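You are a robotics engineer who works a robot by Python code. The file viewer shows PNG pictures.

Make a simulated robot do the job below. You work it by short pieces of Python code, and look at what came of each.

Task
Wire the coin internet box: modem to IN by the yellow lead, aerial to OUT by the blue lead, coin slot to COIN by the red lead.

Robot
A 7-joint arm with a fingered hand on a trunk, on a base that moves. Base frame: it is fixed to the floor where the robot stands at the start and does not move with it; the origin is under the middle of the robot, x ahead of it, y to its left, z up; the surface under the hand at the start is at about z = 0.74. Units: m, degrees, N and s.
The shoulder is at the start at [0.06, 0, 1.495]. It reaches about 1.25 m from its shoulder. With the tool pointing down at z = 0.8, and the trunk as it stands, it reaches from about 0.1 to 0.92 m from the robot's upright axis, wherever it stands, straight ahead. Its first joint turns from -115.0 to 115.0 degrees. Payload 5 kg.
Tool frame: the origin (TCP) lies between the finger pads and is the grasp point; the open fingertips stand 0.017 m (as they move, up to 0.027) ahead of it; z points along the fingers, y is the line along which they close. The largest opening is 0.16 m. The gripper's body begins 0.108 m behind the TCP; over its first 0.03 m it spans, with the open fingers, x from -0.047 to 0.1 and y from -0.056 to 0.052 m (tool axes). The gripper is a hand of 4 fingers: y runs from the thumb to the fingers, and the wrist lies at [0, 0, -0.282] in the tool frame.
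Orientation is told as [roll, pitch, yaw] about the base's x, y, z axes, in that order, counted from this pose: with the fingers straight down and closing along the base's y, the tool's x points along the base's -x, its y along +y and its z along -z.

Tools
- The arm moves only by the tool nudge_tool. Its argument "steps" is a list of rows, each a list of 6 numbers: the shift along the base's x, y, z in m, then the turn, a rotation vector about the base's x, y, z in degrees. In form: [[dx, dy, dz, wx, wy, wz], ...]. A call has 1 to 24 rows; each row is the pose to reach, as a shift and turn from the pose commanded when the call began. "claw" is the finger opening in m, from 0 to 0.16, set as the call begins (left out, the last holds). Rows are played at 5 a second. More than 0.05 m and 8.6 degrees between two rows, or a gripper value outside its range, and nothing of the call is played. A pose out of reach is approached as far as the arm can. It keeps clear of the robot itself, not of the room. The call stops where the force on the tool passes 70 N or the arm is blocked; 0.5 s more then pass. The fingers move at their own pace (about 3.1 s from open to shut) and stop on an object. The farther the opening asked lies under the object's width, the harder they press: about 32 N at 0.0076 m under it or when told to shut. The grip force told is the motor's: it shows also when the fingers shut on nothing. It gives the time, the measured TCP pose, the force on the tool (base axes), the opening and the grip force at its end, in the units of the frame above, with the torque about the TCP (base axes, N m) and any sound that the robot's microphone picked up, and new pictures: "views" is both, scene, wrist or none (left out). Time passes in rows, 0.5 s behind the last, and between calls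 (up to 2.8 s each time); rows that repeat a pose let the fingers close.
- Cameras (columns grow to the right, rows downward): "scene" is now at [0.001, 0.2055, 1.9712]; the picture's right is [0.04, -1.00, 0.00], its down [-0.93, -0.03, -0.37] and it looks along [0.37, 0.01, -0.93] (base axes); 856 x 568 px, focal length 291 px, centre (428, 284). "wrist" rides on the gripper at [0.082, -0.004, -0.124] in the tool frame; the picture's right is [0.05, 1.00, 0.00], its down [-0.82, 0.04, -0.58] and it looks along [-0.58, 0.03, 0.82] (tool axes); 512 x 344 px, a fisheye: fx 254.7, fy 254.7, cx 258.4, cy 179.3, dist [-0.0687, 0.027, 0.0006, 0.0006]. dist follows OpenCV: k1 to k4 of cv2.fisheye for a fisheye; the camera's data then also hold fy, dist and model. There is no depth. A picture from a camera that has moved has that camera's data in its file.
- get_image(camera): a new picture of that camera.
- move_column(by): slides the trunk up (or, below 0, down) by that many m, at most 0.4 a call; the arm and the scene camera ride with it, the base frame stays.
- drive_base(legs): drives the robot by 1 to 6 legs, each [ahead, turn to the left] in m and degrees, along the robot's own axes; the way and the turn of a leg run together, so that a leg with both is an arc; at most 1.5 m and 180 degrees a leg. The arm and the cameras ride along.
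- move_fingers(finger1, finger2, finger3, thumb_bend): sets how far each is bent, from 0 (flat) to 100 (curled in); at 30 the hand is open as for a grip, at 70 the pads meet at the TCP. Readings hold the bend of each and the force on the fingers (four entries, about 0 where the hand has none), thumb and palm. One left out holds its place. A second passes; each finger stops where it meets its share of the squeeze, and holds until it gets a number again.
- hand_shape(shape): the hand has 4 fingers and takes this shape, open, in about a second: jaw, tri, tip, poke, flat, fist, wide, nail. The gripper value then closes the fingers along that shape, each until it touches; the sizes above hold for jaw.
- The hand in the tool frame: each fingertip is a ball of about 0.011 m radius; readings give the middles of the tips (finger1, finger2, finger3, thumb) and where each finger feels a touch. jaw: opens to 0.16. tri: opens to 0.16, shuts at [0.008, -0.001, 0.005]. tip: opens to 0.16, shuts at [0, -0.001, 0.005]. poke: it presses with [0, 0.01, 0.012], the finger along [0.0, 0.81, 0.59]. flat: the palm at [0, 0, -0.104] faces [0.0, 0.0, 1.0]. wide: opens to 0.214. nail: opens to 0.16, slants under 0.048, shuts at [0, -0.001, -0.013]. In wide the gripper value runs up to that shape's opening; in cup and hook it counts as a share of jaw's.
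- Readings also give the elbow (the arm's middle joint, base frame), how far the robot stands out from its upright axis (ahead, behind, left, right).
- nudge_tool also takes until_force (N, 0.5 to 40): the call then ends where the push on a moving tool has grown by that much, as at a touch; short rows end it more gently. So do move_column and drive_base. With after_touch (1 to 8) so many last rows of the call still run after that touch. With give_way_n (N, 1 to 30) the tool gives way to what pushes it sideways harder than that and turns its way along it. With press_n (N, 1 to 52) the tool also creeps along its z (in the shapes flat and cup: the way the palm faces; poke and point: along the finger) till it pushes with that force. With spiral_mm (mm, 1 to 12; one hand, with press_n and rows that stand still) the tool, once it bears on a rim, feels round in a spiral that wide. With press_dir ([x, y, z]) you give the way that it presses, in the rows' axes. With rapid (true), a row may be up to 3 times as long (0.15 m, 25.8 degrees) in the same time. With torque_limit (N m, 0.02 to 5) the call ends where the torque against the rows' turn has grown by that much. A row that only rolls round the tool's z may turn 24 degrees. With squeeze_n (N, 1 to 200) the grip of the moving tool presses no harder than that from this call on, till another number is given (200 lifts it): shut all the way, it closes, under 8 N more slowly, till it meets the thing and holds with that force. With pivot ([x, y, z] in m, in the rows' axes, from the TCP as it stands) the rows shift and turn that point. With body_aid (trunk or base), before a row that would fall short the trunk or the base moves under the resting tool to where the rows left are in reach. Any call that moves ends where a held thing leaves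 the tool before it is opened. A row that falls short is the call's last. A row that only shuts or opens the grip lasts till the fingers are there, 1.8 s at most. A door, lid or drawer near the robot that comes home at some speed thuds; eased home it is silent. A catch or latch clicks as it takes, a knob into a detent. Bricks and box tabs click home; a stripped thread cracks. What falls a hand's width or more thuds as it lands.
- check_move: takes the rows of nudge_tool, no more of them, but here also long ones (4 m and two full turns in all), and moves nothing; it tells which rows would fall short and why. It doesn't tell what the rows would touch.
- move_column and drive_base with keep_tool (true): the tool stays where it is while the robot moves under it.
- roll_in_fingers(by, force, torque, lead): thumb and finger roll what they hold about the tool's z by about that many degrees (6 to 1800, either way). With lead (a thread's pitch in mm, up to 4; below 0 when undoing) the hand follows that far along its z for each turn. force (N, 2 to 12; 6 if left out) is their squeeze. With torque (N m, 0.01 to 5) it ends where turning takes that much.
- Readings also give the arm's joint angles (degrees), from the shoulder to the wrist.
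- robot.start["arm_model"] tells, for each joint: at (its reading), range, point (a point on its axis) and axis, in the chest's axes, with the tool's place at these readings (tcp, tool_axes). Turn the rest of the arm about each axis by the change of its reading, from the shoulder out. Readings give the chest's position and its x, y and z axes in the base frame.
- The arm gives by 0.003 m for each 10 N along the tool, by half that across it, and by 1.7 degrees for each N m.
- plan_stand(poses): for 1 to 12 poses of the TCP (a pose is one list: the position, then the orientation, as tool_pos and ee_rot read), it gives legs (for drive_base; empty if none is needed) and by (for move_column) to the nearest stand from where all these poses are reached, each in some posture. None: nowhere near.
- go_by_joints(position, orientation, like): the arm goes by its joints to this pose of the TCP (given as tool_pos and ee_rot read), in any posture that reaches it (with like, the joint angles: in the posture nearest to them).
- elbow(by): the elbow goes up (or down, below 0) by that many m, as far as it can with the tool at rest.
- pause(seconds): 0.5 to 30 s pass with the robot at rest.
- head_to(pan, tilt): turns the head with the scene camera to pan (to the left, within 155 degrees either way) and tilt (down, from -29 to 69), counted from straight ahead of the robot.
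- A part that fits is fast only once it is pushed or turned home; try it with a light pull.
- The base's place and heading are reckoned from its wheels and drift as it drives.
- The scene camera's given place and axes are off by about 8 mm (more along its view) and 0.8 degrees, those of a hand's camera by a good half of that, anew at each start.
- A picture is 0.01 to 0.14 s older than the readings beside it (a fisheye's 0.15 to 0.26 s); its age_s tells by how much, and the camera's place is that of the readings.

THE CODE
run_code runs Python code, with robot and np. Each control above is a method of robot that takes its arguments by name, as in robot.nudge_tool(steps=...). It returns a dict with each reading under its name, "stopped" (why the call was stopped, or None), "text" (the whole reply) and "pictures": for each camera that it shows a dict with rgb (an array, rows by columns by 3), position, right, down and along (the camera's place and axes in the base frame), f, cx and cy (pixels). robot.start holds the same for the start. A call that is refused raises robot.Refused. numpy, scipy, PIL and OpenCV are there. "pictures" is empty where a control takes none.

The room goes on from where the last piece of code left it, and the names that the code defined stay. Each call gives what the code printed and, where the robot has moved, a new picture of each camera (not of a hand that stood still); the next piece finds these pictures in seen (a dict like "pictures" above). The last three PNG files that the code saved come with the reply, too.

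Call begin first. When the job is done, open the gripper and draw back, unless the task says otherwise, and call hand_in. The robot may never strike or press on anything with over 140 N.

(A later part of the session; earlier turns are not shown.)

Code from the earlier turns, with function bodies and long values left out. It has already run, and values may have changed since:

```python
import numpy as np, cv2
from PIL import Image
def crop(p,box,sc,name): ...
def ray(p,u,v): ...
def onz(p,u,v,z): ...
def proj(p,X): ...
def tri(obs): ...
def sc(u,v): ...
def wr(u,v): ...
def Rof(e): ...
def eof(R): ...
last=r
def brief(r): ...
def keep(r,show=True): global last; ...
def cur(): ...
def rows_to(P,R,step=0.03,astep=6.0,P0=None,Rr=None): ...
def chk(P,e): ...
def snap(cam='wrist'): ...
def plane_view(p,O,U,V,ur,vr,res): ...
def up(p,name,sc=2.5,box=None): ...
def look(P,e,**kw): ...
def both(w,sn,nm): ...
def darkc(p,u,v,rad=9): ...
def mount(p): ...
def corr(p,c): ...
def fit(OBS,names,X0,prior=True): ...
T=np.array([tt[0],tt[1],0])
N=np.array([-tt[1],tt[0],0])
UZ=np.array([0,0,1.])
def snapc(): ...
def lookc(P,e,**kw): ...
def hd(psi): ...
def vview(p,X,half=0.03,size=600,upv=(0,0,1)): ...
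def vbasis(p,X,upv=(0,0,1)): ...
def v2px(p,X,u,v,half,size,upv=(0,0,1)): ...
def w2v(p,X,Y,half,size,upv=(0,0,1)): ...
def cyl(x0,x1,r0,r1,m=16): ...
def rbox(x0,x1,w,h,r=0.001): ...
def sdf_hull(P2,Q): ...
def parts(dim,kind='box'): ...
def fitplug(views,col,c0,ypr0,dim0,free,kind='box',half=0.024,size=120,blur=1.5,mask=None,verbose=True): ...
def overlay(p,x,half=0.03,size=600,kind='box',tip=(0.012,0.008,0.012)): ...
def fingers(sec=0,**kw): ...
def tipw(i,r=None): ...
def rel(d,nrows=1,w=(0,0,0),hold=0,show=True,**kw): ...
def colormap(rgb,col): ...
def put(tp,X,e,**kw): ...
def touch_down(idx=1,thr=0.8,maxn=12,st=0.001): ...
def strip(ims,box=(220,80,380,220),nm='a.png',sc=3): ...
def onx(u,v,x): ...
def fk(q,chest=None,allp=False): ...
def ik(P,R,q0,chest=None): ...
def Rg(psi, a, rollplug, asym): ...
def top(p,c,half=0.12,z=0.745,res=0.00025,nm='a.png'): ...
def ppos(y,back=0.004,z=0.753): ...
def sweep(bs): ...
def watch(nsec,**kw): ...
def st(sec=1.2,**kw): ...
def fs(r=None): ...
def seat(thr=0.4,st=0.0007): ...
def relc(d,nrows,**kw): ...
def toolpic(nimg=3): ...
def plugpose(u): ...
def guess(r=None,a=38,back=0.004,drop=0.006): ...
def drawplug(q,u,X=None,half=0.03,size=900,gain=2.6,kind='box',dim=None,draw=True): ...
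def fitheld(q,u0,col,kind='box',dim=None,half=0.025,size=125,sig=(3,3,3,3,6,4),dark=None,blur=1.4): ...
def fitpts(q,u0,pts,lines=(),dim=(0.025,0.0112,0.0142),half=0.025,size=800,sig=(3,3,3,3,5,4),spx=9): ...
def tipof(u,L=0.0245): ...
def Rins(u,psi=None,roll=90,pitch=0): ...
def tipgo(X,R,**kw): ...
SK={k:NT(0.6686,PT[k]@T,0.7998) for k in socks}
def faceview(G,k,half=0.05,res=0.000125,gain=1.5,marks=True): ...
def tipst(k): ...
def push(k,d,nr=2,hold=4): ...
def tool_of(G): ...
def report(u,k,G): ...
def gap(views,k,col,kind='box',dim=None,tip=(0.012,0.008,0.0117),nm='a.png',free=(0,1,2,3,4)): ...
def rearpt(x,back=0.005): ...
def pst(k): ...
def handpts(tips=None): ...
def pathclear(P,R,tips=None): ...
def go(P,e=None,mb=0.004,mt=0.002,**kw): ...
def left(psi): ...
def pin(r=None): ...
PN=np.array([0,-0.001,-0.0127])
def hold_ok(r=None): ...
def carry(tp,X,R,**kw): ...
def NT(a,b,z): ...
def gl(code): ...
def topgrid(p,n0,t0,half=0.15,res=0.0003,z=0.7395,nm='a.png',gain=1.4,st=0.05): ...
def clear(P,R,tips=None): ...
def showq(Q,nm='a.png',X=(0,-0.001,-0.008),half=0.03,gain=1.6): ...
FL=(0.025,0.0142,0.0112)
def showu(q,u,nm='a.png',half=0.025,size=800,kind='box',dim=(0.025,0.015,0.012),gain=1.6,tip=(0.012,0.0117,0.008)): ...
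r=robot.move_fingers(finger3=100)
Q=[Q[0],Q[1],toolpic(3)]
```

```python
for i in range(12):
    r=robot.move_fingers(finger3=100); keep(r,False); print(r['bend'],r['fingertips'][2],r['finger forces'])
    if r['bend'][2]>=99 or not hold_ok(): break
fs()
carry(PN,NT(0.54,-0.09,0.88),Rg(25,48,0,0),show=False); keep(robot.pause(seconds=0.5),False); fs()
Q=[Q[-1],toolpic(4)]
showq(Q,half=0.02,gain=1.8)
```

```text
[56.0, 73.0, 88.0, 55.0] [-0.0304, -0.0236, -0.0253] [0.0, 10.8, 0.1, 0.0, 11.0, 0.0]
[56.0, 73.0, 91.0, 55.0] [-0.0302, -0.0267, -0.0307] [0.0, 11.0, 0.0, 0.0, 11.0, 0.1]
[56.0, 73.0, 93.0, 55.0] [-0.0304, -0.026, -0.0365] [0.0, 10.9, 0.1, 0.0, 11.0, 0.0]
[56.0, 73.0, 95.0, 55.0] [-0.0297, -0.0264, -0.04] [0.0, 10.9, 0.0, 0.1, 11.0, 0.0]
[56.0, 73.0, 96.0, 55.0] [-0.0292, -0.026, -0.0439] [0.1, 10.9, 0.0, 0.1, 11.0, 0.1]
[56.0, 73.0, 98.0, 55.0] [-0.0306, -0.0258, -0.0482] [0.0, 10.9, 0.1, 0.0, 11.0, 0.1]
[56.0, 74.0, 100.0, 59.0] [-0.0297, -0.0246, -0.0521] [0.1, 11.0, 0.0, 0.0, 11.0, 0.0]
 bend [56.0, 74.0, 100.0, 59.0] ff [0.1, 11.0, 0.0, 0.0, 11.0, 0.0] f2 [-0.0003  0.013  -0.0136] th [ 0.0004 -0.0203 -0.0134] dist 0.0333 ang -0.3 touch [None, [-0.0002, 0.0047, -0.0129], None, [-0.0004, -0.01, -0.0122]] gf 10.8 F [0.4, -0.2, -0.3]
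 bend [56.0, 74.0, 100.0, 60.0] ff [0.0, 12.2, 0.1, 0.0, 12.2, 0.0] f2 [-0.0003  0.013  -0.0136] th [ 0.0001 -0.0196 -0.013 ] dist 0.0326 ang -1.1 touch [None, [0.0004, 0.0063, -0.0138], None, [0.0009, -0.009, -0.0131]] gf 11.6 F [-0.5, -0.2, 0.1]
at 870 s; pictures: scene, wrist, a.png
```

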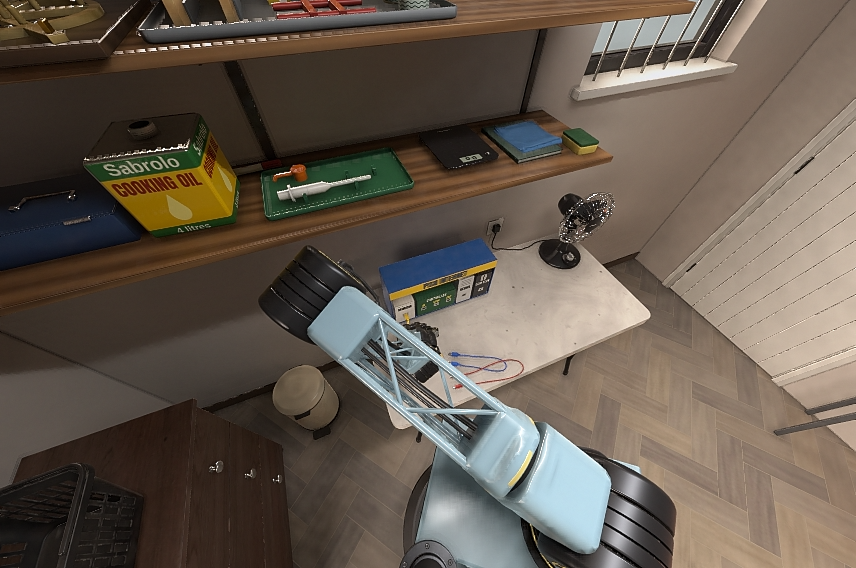

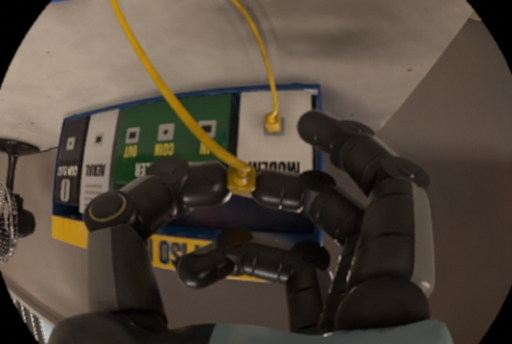

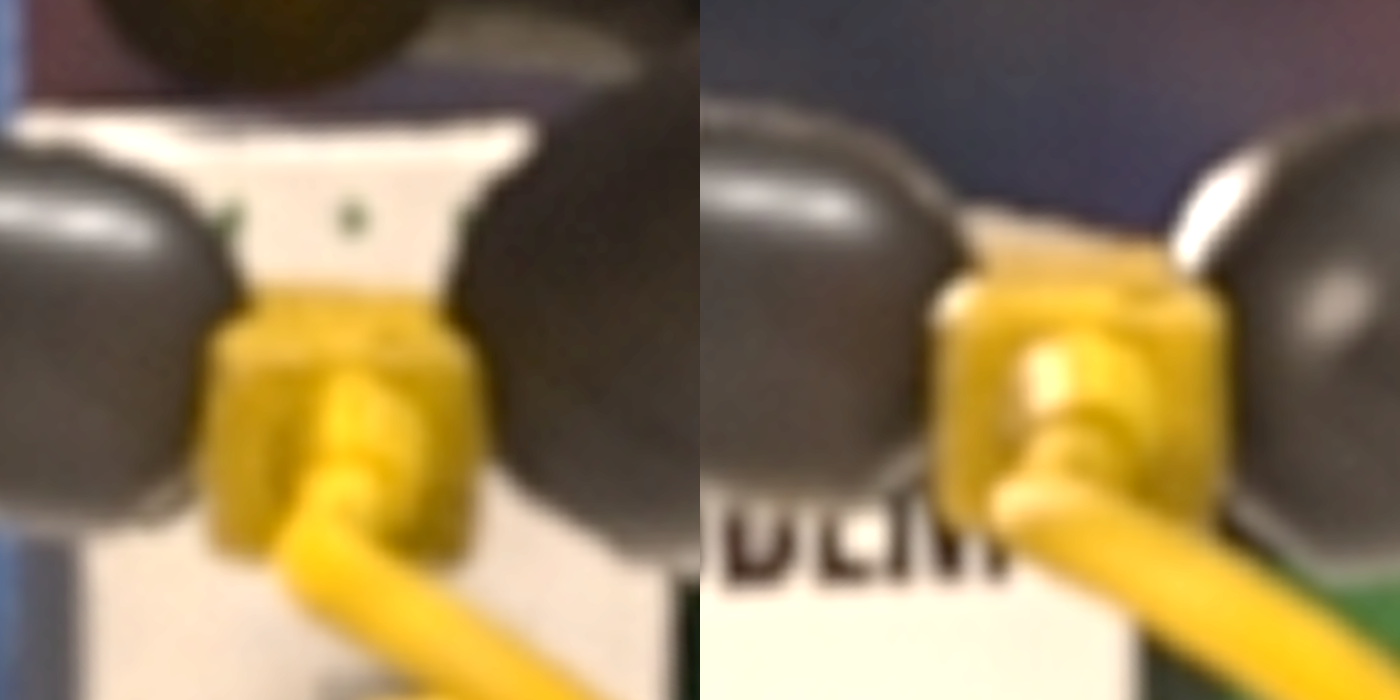

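```python
uh=np.array([1.0,-2.5,-7,0,50,0.])
R=Rins(uh,roll=0); print(eof(R))
X=SK['IN']-N*0.05+T*0.02+UZ*0.03
carry(tipof(uh),X,R,show=False)
X=SK['IN']-N*0.03+T*0.028-UZ*0.018
carry(tipof(uh),X,R,show=False); keep(robot.pause(seconds=0.7),False); fs()
Q=[toolpic(5)]
showu(Q[0],uh,half=0.015,gain=2.0)
```

```text
[ -0.    -50.     37.648]
Traceback (most recent call last):
  File "code111", line 7, in <module>
    carry(tipof(uh),X,R,show=False); keep(robot.pause(seconds=0.7),False); fs()
    ~~~~~^^^^^^^^^^^^^^^^^^^^^^^^^^
  File "code95", line 11, in carry
    r=put(tp,X,R,**kw)
  File "code25", line 13, in put
    return go(np.array(X)-R@tp,R,**kw)
  File "code75", line 28, in go
    if b[0]<mb or tb[0]<mt: raise RuntimeError('too near: box %s table %s'%(b,tb))
                            ^^^^^^^^^^^^^^^^^^^^^^^^^^^^^^^^^^^^^^^^^^^^^^^^^^^^^^
RuntimeError: too near: box (0.0435, 'dip3') table (0.0002, 'f1')
at 872 s; pictures: scene, wrist
```

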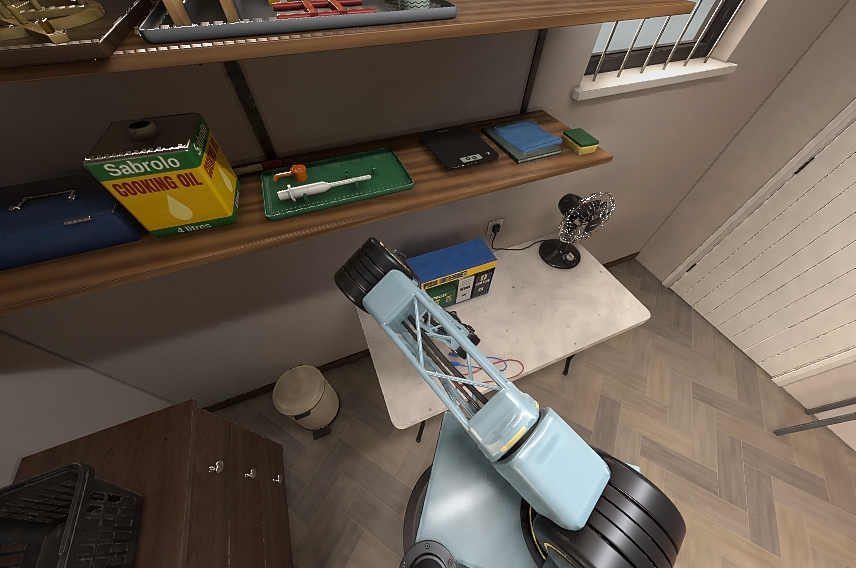

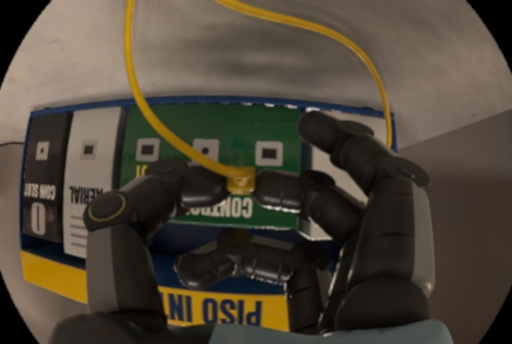

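```python
X=SK['IN']-N*0.03+T*0.029
carry(tipof(uh),X,R,show=False); keep(robot.pause(seconds=0.7),False); fs()
Q=[toolpic(5)]
showu(Q[0],uh,half=0.015,gain=2.0)
```

```text
bend [56.0, 74.0, 100.0, 60.0] ff [0.1, 12.3, 0.1, 0.1, 12.3, 0.0] f2 [-0.0003  0.013  -0.0136] th [ 0.0002 -0.0194 -0.0133] dist 0.0324 ang -0.5 touch [None, [0.0, 0.0058, -0.0139], None, [-0.0002, -0.0087, -0.0129]] gf 12.7 F [0.7, -0.9, 0.1]
at 874 s; pictures: scene, wrist, a.png
```

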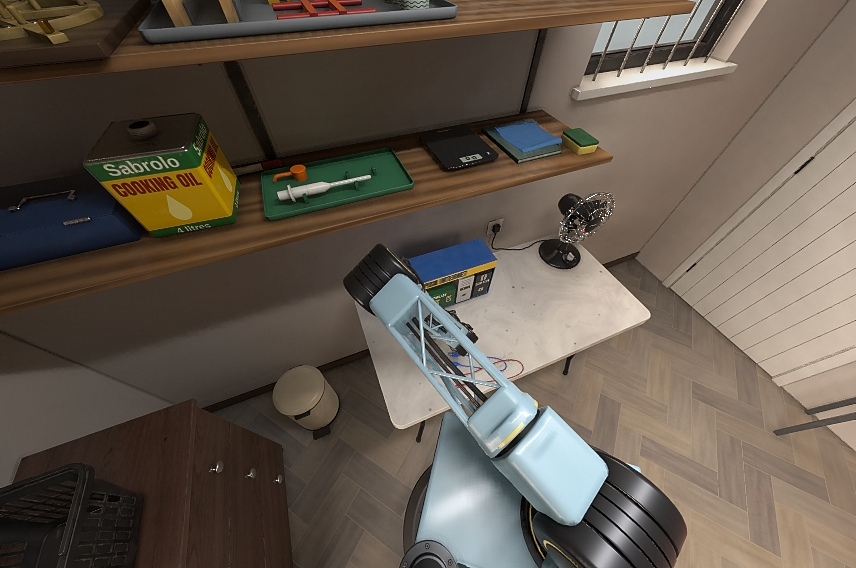

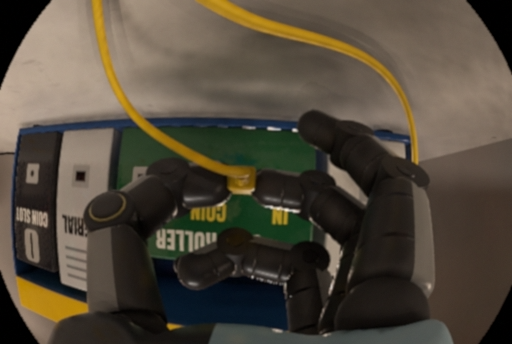

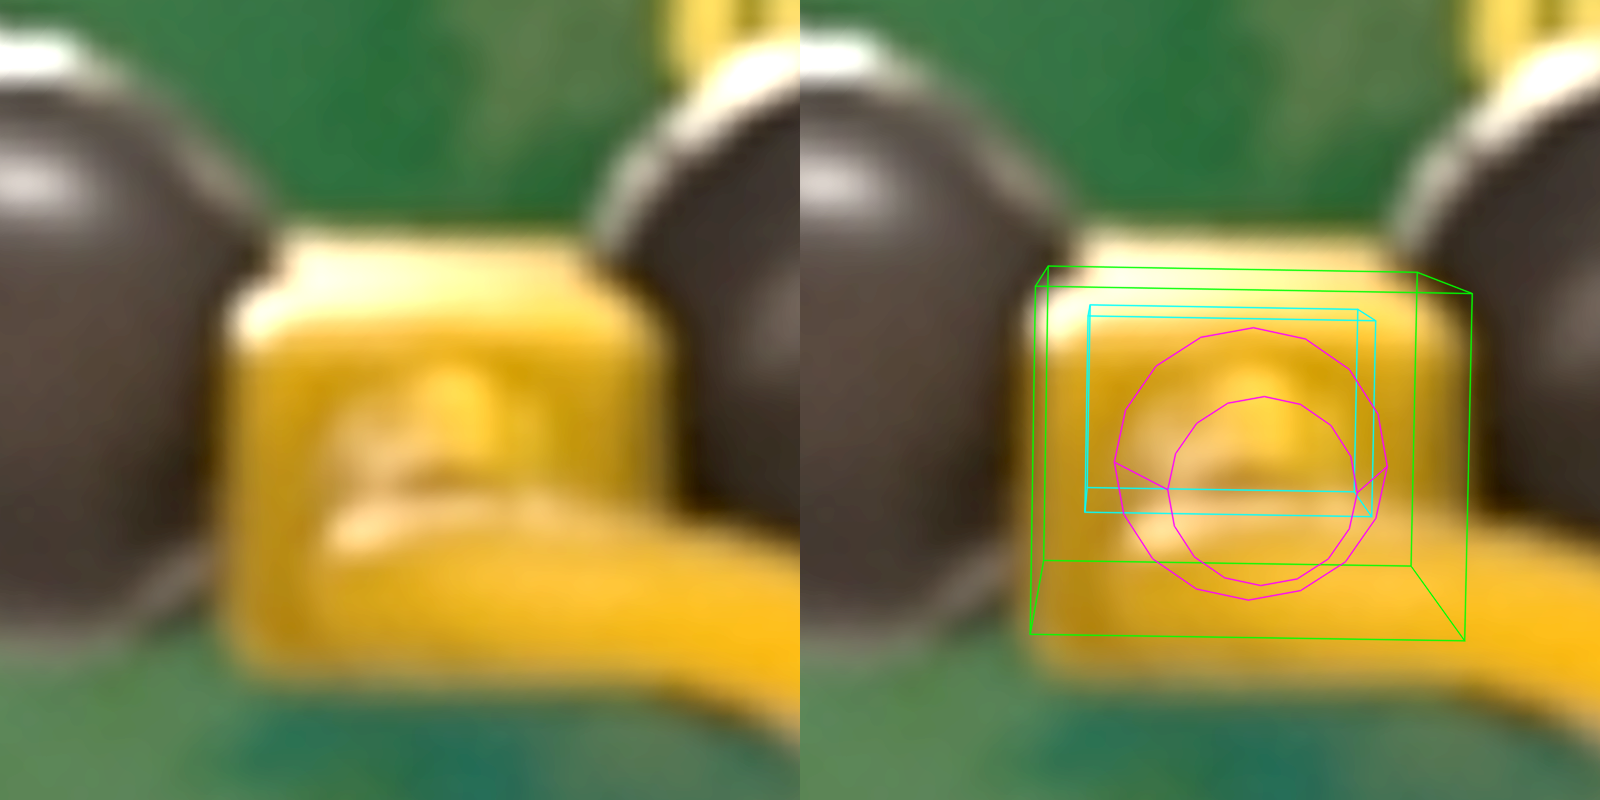

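```python
u0=np.array([1.4,-2,-6.4,-0.5,45,0.])
pts=[((-0.0115,0.0075,0.0),(226,505)),((-0.0115,-0.0075,0.0),(666,510)),((-0.0115,0.003,-0.006),(355,686)),((0.011,0,0.006),(432,238))]
lines=[((-0.0122,0.005,0.0055),(-0.0122,-0.005,0.0055),(450,328))]
uh=fitpts(Q[0],u0,pts,lines,dim=FL,half=0.015,size=800,sig=(1.5,1,1.5,1.5,10,1.0),spx=8)
showu(Q[0],uh,half=0.015,gain=2.0,nm='b.png')
R=Rins(uh,roll=0); print(eof(R),tipof(uh))
for d in (0.0,0.008,0.012): print(d,clear(SK['IN']+N*d-R@tipof(uh),R))
carry(tipof(uh),SK['IN']-N*0.03+UZ*0.012,R,show=False,step=0.01); keep(robot.pause(seconds=0.7),False); tipst('IN')
pa=snapc()
Image.fromarray(faceview(pa,'IN',half=0.04,res=0.0001,gain=2.0)).save('a.png')
```

```text
held [ 2.4231 -2.327  -8.8335  0.1027 44.3271  0.1058] sd [0.7784 0.1736 1.0212 1.1303 0.8639 0.7115] res [ 0.  -1.4 -0.  -1.2  0.  -2.3 -0.1  0.6 -2.6  0.7 -0.3 -1.6  0.4 -0.1  0.1]
[  0.1027 -44.3271  37.5422] [-0.0151 -0.0023  0.0083]
0.0 ((0.007, 'dip3'), (0.019, 'f1'))
0.008 ((-0.001, 'dip3'), (0.019, 'f1'))
0.012 ((-0.005, 'dip3'), (0.019, 'f1'))
 tip rel socket N,T,z mm -30.7 -1.2 13.3  F N,T,z -0.1 0.2 0.1  M 0.03 -0.02 0.02 ff [0.0, 10.8, 0.1, 0.0, 10.9, 0.1] snd []
at 876 s; pictures: scene, wrist, b.png, a.png
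```

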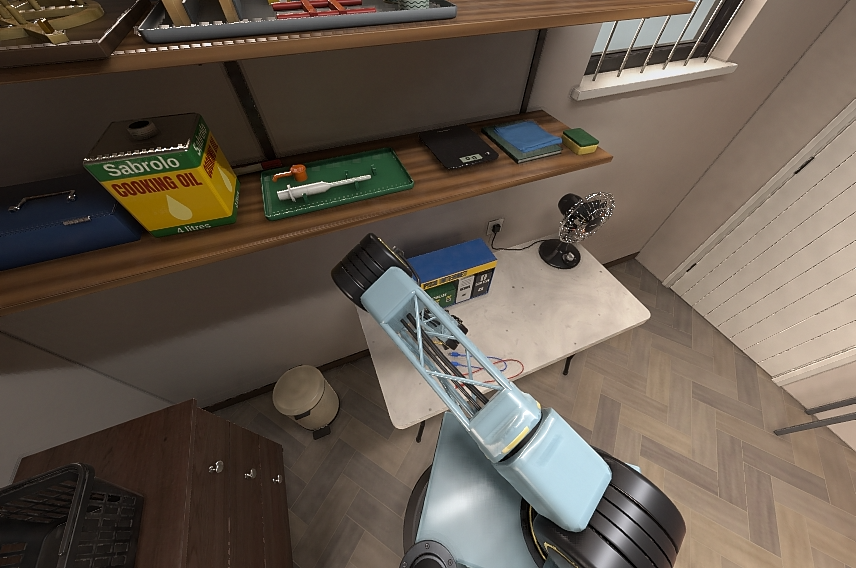

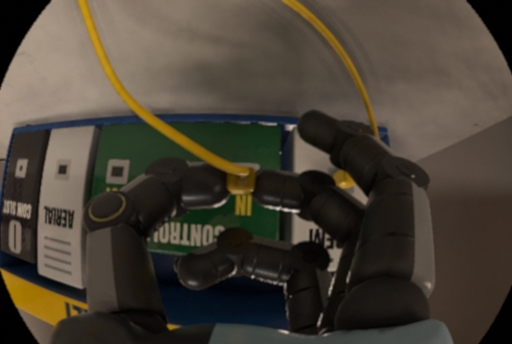

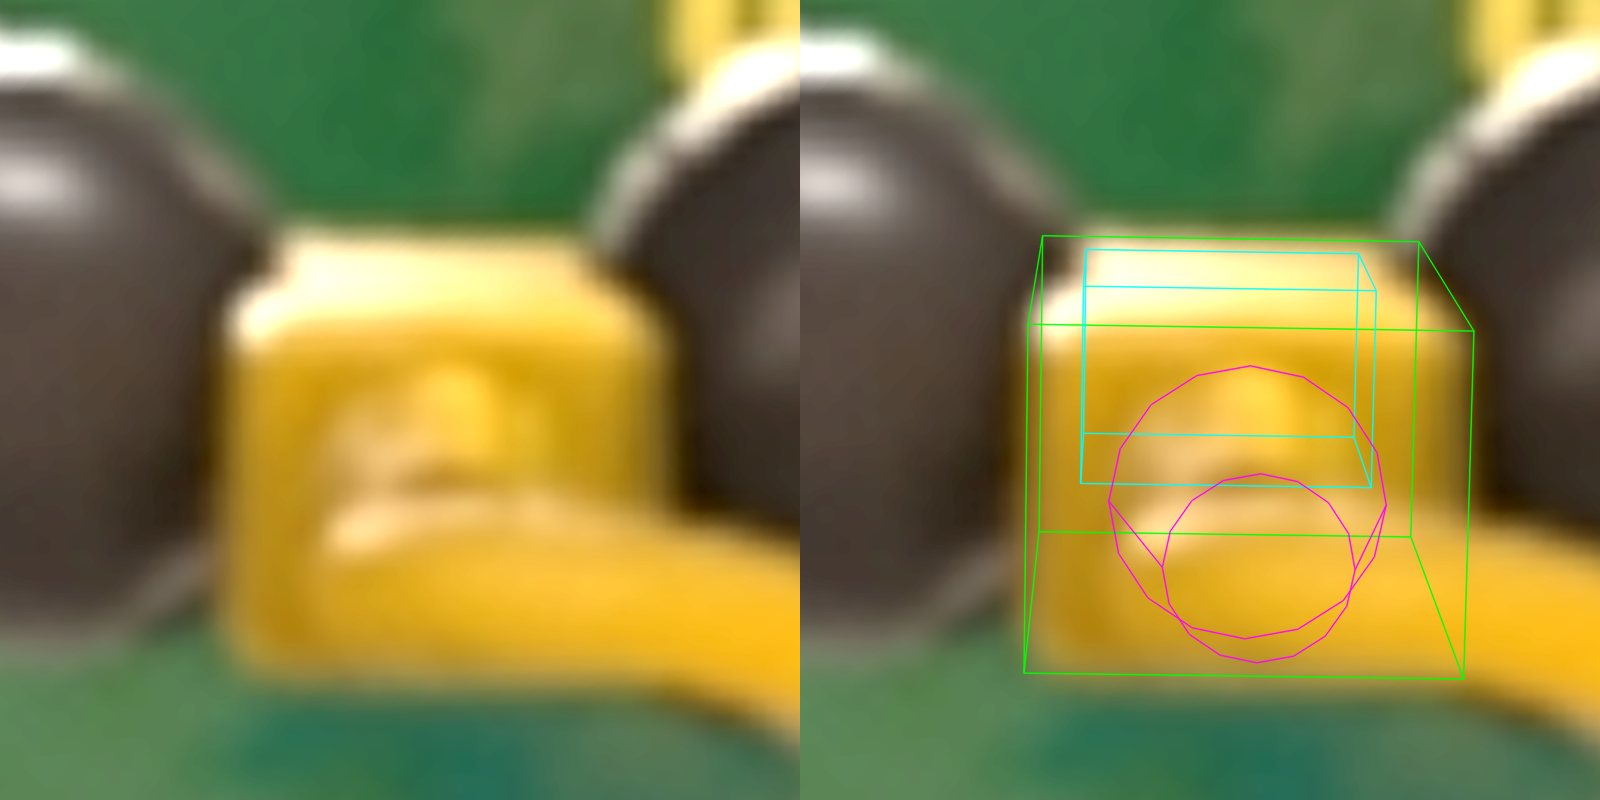

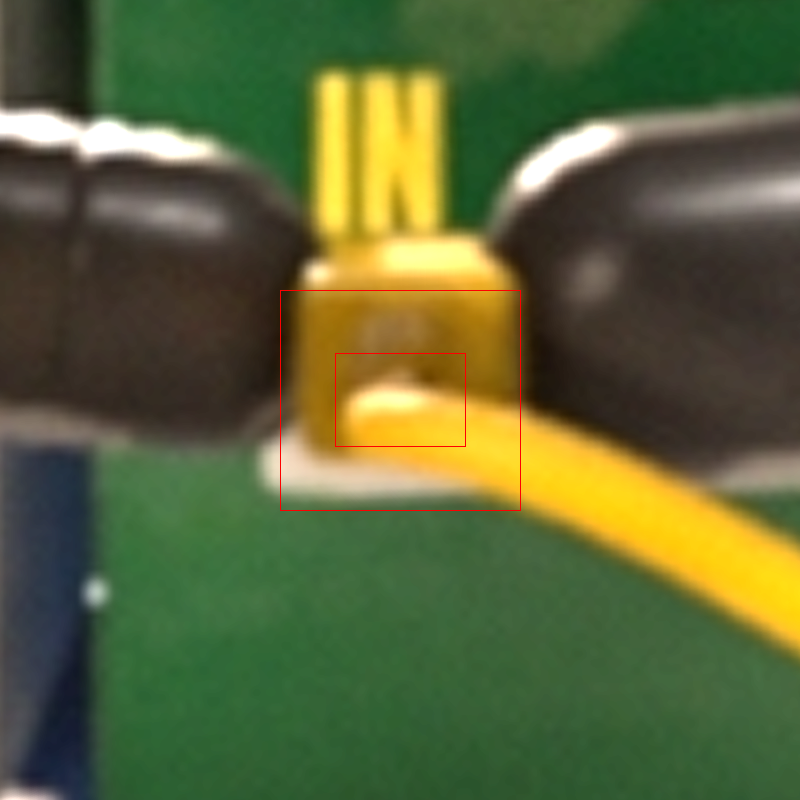

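```python
def holepos(p,k,res=0.0001,half=0.02):
    v=plane_view(p,SK[k],T,UZ,(-half,half),(-half,half),res).astype(float); g=v.min(2); n_=g.shape[0]; c=int(half/res)
    sub=cv2.GaussianBlur(g,(0,0),8)[c-50:c+50,c-50:c+50]; iy,ix=np.unravel_index(sub.argmin(),sub.shape); iy+=c-50; ix+=c-50
    lo=g[iy-8:iy+8,ix-8:ix+8].mean(); hi=np.percentile(g[c-110:c+110,c-110:c+110],80)
    m=(g<(lo+hi)/2).astype(np.uint8); nl,lab=cv2.connectedComponents(m); mm=lab==lab[iy,ix]; yy,xx=np.nonzero(mm)
    o=np.array([xx.mean()*res-half,half-yy.mean()*res]); print(k,'hole dT,dz mm',(o*1000).round(2),'size',round(np.ptp(xx)*res*1000,1),round(np.ptp(yy)*res*1000,1))
    return o
def avgc(n_=3):
    ps=[snapc() for i in range(n_)]; p=dict(ps[-1]); p['rgb']=np.mean([q['rgb'] for q in ps],0).astype(np.uint8); return p
O=[];ims=[]
for dn,dz in ((0.03,0.026),(0.015,0.022)):
    carry(tipof(uh),SK['IN']-N*dn+UZ*dz,R,show=False,step=0.005); keep(robot.pause(seconds=0.7),False); tipst('IN')
    pa=avgc(); O.append(holepos(pa,'IN')); ims.append(faceview(pa,'IN',half=0.03,res=0.0001,gain=2.0))
Image.fromarray(np.hstack(ims)).save('a.png'); print(SK['IN']@N,SK['IN']@T,SK['IN'][2])
```

```text
tip rel socket N,T,z mm -30.2 0.5 25.4  F N,T,z 0.0 0.1 -0.1  M -0.02 0.02 0.03 ff [0.0, 12.4, 0.0, 0.0, 12.4, 0.0] snd []
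IN hole dT,dz mm [0.25 0.83] size 39.9 39.9
 tip rel socket N,T,z mm -14.4 0.0 21.1  F N,T,z -0.1 0.1 0.2  M 0.02 0.03 0.02 ff [0.0, 10.9, 0.0, 0.0, 10.9, 0.1] snd []
IN hole dT,dz mm [0.1  1.06] size 39.9 39.9
0.6686000000000001 -0.007000967627386243 0.7998
at 879 s; pictures: scene, wrist, a.png
```

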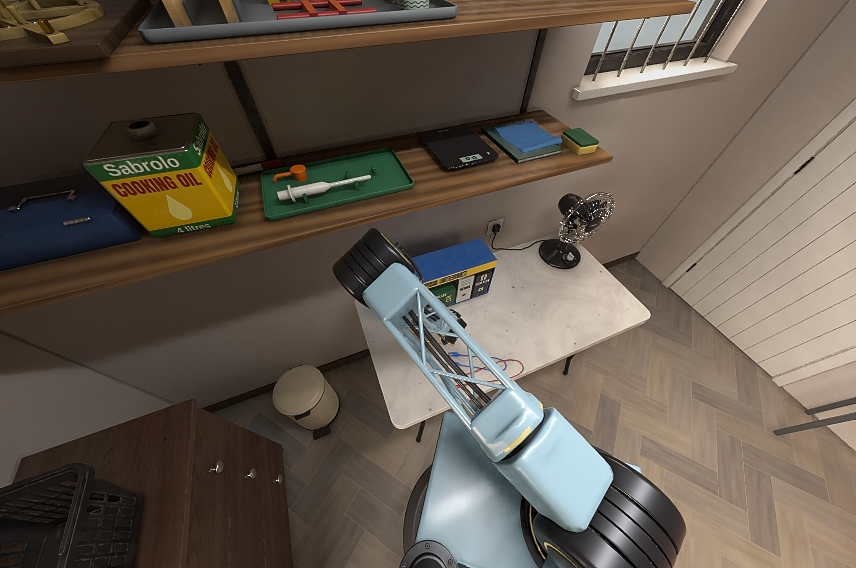

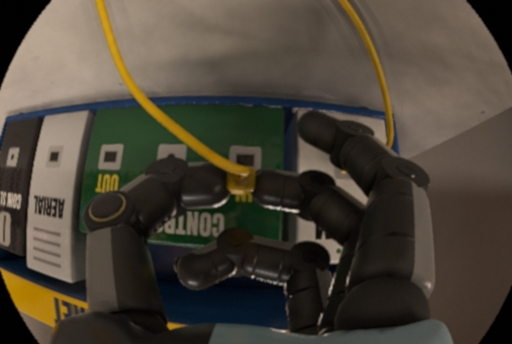

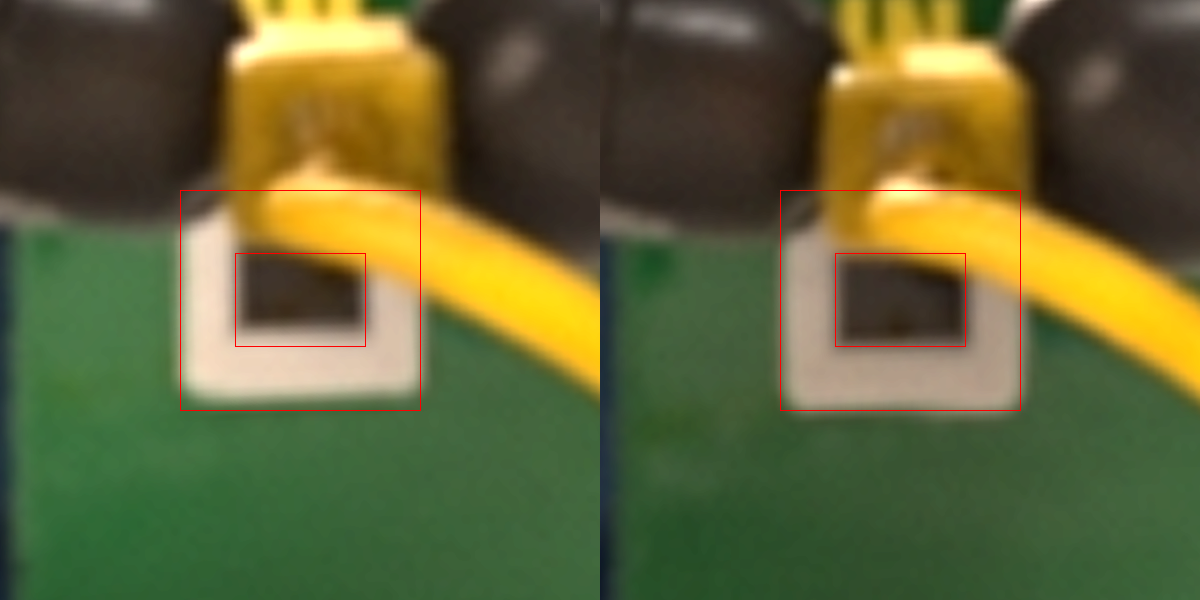

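```python
r=rel(T*0.0003-UZ*0.0214+N*0.006,8,hold=4,show=False); tipst('IN')
F0=np.array(r.get('mean force') or r['contact_force'])
Q=[toolpic(2)]
for i in range(14):
    F=push('IN',N*0.001,nr=1,hold=3)
    if -(F-F0)@N>2.0 or not hold_ok(): break
Q.append(toolpic(2)); showq(Q,half=0.03,gain=2.0)
```

```text
tip rel socket N,T,z mm -8.4 -0.0 1.1  F N,T,z -0.1 -0.4 -0.3  M 0.01 -0.02 0.02 ff [0.0, 12.5, 0.1, 0.0, 12.5, 0.0] snd []
 tip rel socket N,T,z mm -8.2 -0.2 0.9  F N,T,z -0.0 -0.0 -0.1  M 0.01 0.02 0.0 ff [0.1, 12.5, 0.1, 0.0, 12.3, 0.0] snd []
 tip rel socket N,T,z mm -6.0 0.2 -0.5  F N,T,z -0.1 0.1 -0.3  M -0.03 -0.05 0.02 ff [0.0, 12.5, 0.0, 0.0, 12.6, 0.1] snd []
 tip rel socket N,T,z mm -6.1 0.4 0.7  F N,T,z -0.0 -0.1 -0.2  M -0.03 -0.01 -0.01 ff [0.0, 12.6, 0.0, 0.1, 12.5, 0.1] snd []
 tip rel socket N,T,z mm -3.6 0.4 -0.0  F N,T,z -0.0 0.2 0.1  M 0.02 0.0 -0.05 ff [0.0, 12.5, 0.0, 0.1, 12.5, 0.1] snd []
 tip rel socket N,T,z mm -3.6 0.4 -0.0  F N,T,z -0.3 -0.2 0.0  M 0.01 -0.01 0.03 ff [0.0, 12.5, 0.1, 0.0, 12.5, 0.0] snd []
 tip rel socket N,T,z mm -2.0 1.0 1.1  F N,T,z -0.3 -0.2 0.2  M -0.03 0.0 -0.01 ff [0.0, 12.4, 0.0, 0.0, 12.5, 0.0] snd []
 tip rel socket N,T,z mm -3.0 1.6 0.9  F N,T,z -0.1 -0.2 -0.2  M 0.02 -0.02 0.05 ff [0.1, 12.5, 0.1, 0.0, 12.5, 0.1] snd []
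 tip rel socket N,T,z mm -0.2 1.1 -0.9  F N,T,z -0.0 -0.2 -0.1  M -0.02 0.01 -0.03 ff [0.0, 12.7, 0.1, 0.0, 12.4, 0.0] snd []
 tip rel socket N,T,z mm 0.7 1.1 -0.0  F N,T,z -0.1 -1.3 -0.0  M -0.03 0.0 0.02 ff [0.0, 13.3, 0.1, 0.0, 11.8, 0.0] snd []
 tip rel socket N,T,z mm 1.3 1.1 -0.1  F N,T,z -1.4 -2.1 0.1  M -0.02 -0.01 0.01 ff [0.1, 13.7, 0.0, 0.1, 11.8, 0.0] snd []
 tip rel socket N,T,z mm 1.7 0.9 0.6  F N,T,z -2.0 -1.8 0.0  M -0.01 0.02 -0.02 ff [0.0, 13.7, 0.1, 0.0, 11.9, 0.1] snd []
 tip rel socket N,T,z mm 2.4 0.7 0.7  F N,T,z -2.4 -1.8 0.5  M 0.02 0.02 0.02 ff [0.0, 13.8, 0.1, 0.0, 12.0, 0.0] snd []
at 897 s; pictures: scene, wrist, a.png
```

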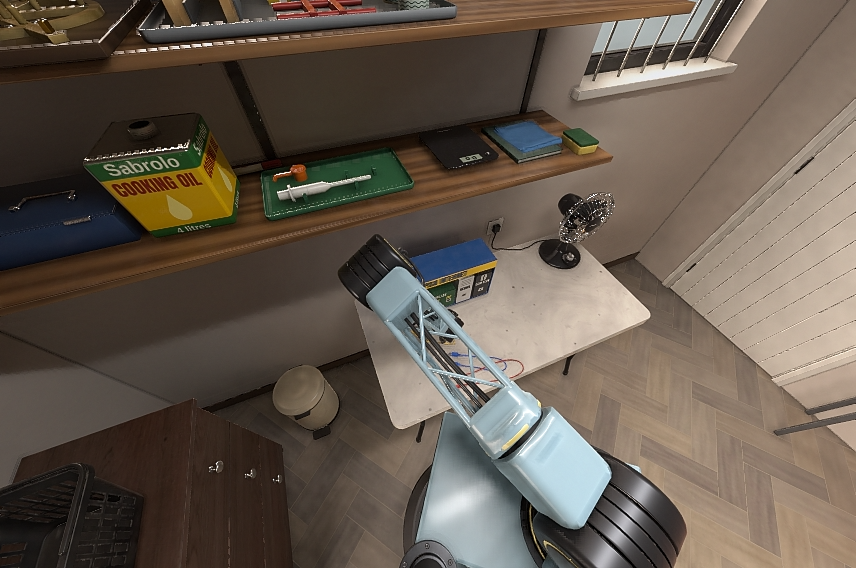

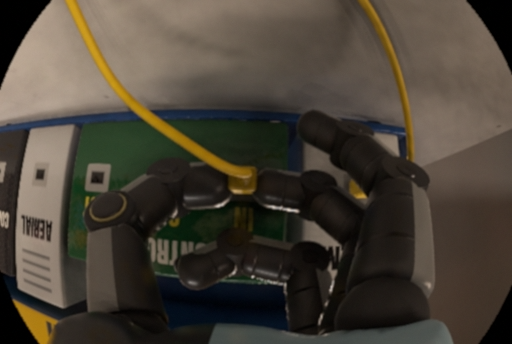

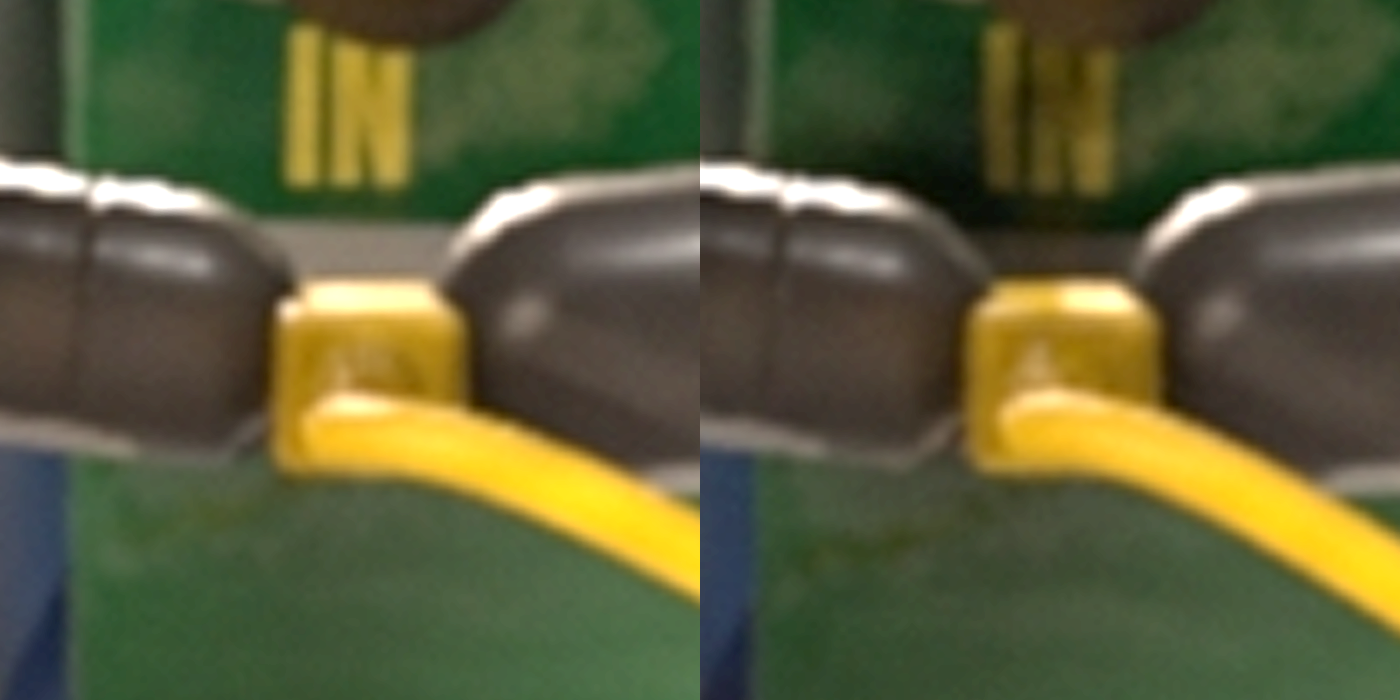

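```python
def feed(k,nmax,fmax,st=0.001,gT=0.0003,gz=0.0003,f3max=0.6):
    F=np.array(last.get('mean force') or last['contact_force'])
    for i in range(nmax):
        d=N*st+T*np.clip(gT*(F@T),-0.0006,0.0006)*(abs(F@T)>0.6)+UZ*np.clip(gz*F[2],-0.0006,0.0006)*(abs(F[2])>0.8)
        F=push(k,d,nr=1,hold=3)
        if -F@N>fmax or not hold_ok() or last['finger forces'][2]>f3max or 'snap' in last['text'] or 'click' in last['text']: break
    return F
F=feed('IN',9,6.5)
Q.append(toolpic(2)); showq(Q,half=0.03,gain=2.0); fs()
```

```text
tip rel socket N,T,z mm 3.5 1.3 0.8  F N,T,z -3.4 -1.0 0.3  M -0.01 0.01 0.0 ff [0.0, 13.4, 0.0, 0.0, 12.5, 0.1] snd []
 tip rel socket N,T,z mm 3.6 1.3 0.8  F N,T,z -3.4 -0.9 0.1  M -0.02 0.04 0.02 ff [0.0, 13.6, 0.0, 0.0, 12.6, 0.0] snd []
 tip rel socket N,T,z mm 5.0 0.4 1.5  F N,T,z -3.5 -0.7 0.1  M 0.01 0.06 -0.02 ff [0.1, 13.2, 0.1, 0.0, 12.7, 0.0] snd []
 tip rel socket N,T,z mm 6.5 -0.8 -0.4  F N,T,z -4.5 -0.9 -0.4  M 0.02 0.04 0.0 ff [0.0, 13.1, 0.0, 0.0, 12.8, 0.1] snd []
 tip rel socket N,T,z mm 6.8 -0.9 -0.5  F N,T,z -5.3 -0.1 0.3  M 0.05 0.05 -0.04 ff [0.0, 12.8, 0.0, 0.1, 13.2, 0.2] snd []
 tip rel socket N,T,z mm 7.0 0.7 0.5  F N,T,z -6.9 -0.3 0.2  M 0.04 0.04 -0.01 ff [0.1, 13.5, 0.0, 0.0, 13.7, 0.0] snd []
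 bend [56.0, 74.0, 100.0, 60.0] ff [0.1, 13.5, 0.0, 0.0, 13.7, 0.0] f2 [-0.0002  0.0144 -0.014 ] th [ 0.0006 -0.0192 -0.0143] dist 0.0336 ang 0.5 touch [None, [-0.0001, 0.006, -0.0117], None, [0.0007, -0.0091, -0.0121]] gf 13.6 F [-5.8, -3.9, 0.1]
at 904 s; pictures: scene, wrist, a.png
```

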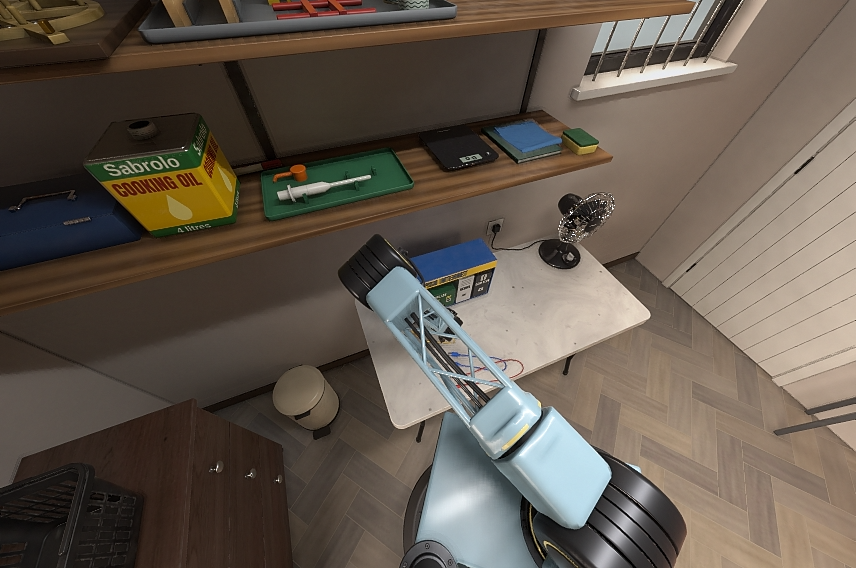

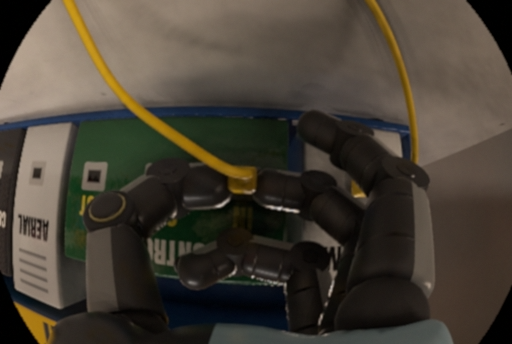

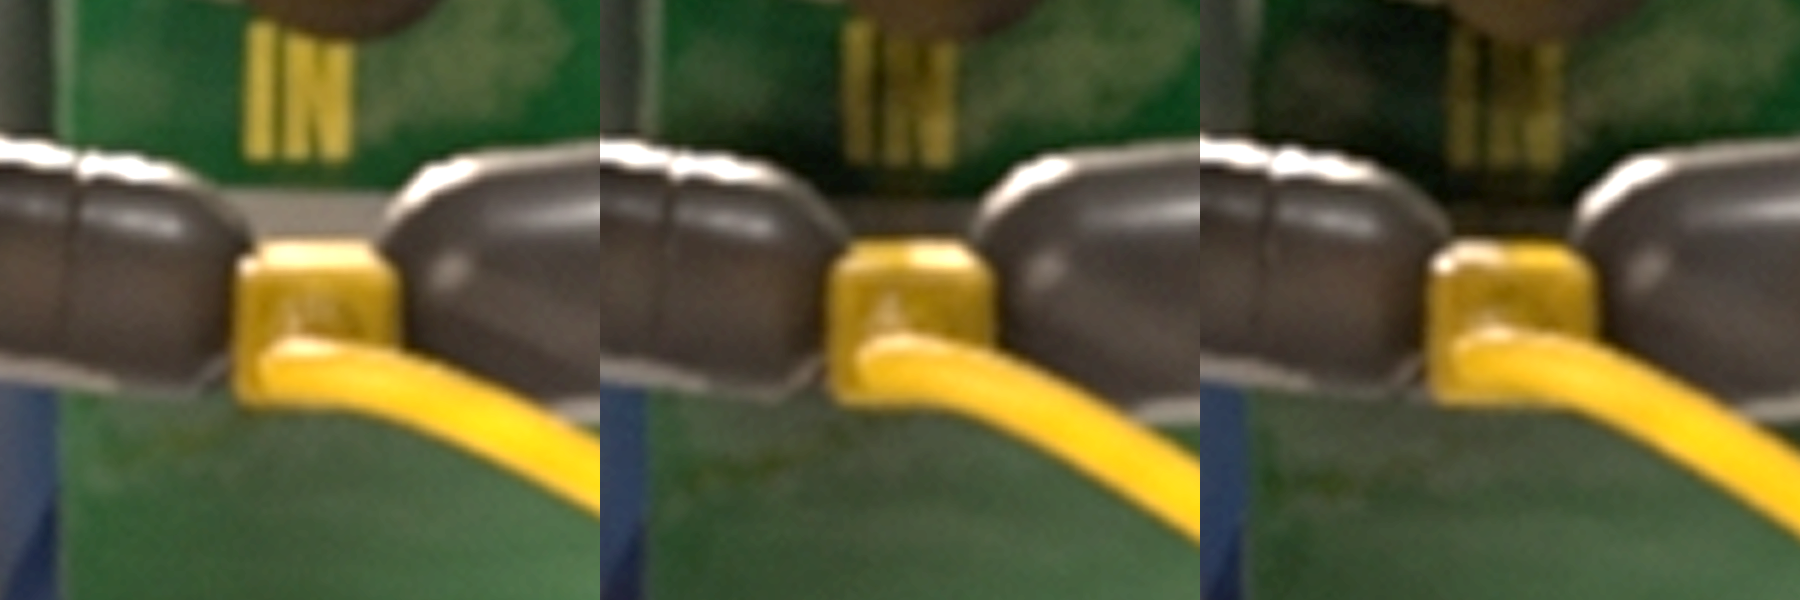

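```python
F=feed('IN',7,13.5,f3max=1.5)
Q=[Q[-1],toolpic(2)]; showq(Q,half=0.03,gain=2.0); fs(); print(last['text'])
```

```text
tip rel socket N,T,z mm 7.4 0.6 0.5  F N,T,z -7.7 0.2 0.3  M 0.02 0.07 0.02 ff [0.0, 13.8, 0.0, 0.0, 14.0, 0.0] snd []
 tip rel socket N,T,z mm 7.9 -0.2 -0.2  F N,T,z -9.2 -0.5 -0.1  M 0.02 0.08 0.0 ff [0.0, 14.2, 0.0, 0.1, 14.1, 0.0] snd []
 tip rel socket N,T,z mm 8.4 -0.1 -0.3  F N,T,z -9.5 -0.4 -0.1  M 0.03 0.11 0.02 ff [0.0, 14.4, 0.0, 0.1, 14.0, 0.1] snd []
 tip rel socket N,T,z mm 9.6 0.9 0.6  F N,T,z -9.7 -1.1 -0.4  M 0.0 0.08 -0.01 ff [0.0, 14.5, 0.0, 0.2, 13.9, 0.0] snd []
 tip rel socket N,T,z mm 10.0 -0.0 -0.4  F N,T,z -9.6 0.6 -0.2  M 0.0 0.06 -0.03 ff [0.0, 13.9, 0.0, 0.1, 14.3, 0.0] snd []
 tip rel socket N,T,z mm 11.2 0.3 -0.2  F N,T,z -10.4 -0.2 -0.2  M 0.01 0.11 0.0 ff [0.1, 14.1, 0.0, 0.0, 14.4, 0.0] snd []
 tip rel socket N,T,z mm 11.7 0.0 0.1  F N,T,z -10.0 0.1 -1.4  M 0.04 0.09 -0.04 ff [0.0, 12.4, 0.0, 0.0, 12.5, 0.1] snd []
 bend [56.0, 74.0, 100.0, 59.0] ff [0.0, 12.4, 0.0, 0.0, 12.5, 0.1] f2 [-0.0002  0.0144 -0.014 ] th [ 0.0006 -0.0192 -0.0143] dist 0.0336 ang 0.5 touch [None, [0.0007, 0.0058, -0.0122], None, [0.0005, -0.0088, -0.0127]] gf 12.3 F [-7.4, -6.4, -1.1]
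t: 912.3
tool_pos: [0.5198, 0.4127, 0.7953]
ee_rot: [0.0, -44.2, 37.8]
contact_force: [-7.4, -6.4, -1.1]
mean force: [-7.85, -6.16, -1.42]
moment: [0.09, -0.05, -0.04]
grip_width: 0.0531
gripper_force: 12.3
shape: fingers
bend: [56.0, 74.0, 100.0, 59.0]
finger forces: [0.0, 12.4, 0.0, 0.0, 12.5, 0.1]
fingertips: [[0.0306, 0.038, 0.0054], [-0.0002, 0.0144, -0.014], [-0.0307, -0.0251, -0.0539], [0.0006, -0.0192, -0.0143]]
touch: [-, [0.0007, 0.0058, -0.0122], -, [0.0005, -0.0088, -0.0127]]
joint angles: [-58.1, 78.7, -26.6, 107.2, -12.1, -48.3, -53.5]
elbow: [0.1987, 0.4107, 1.4135]
joints allow a turn about the tool's z of: [260.0, -80.0]
trunk travel left (down, up): [-0.709, 0.281]
robot x, y, heading: [-0.1352, 0.0021, -0.2]
stands out: [0.697, 0.31, 0.505, 0.35]
chest position: [-0.1409, 0.0004, 1.3534]
chest axes: [[1.0, -0.0015, 0.0002], [0.0015, 1.0, 0.0], [-0.0002, 0.0, 1.0]]
head pan, tilt: [15.1, 52.0]
at 912 s; pictures: scene, wrist, a.png
```

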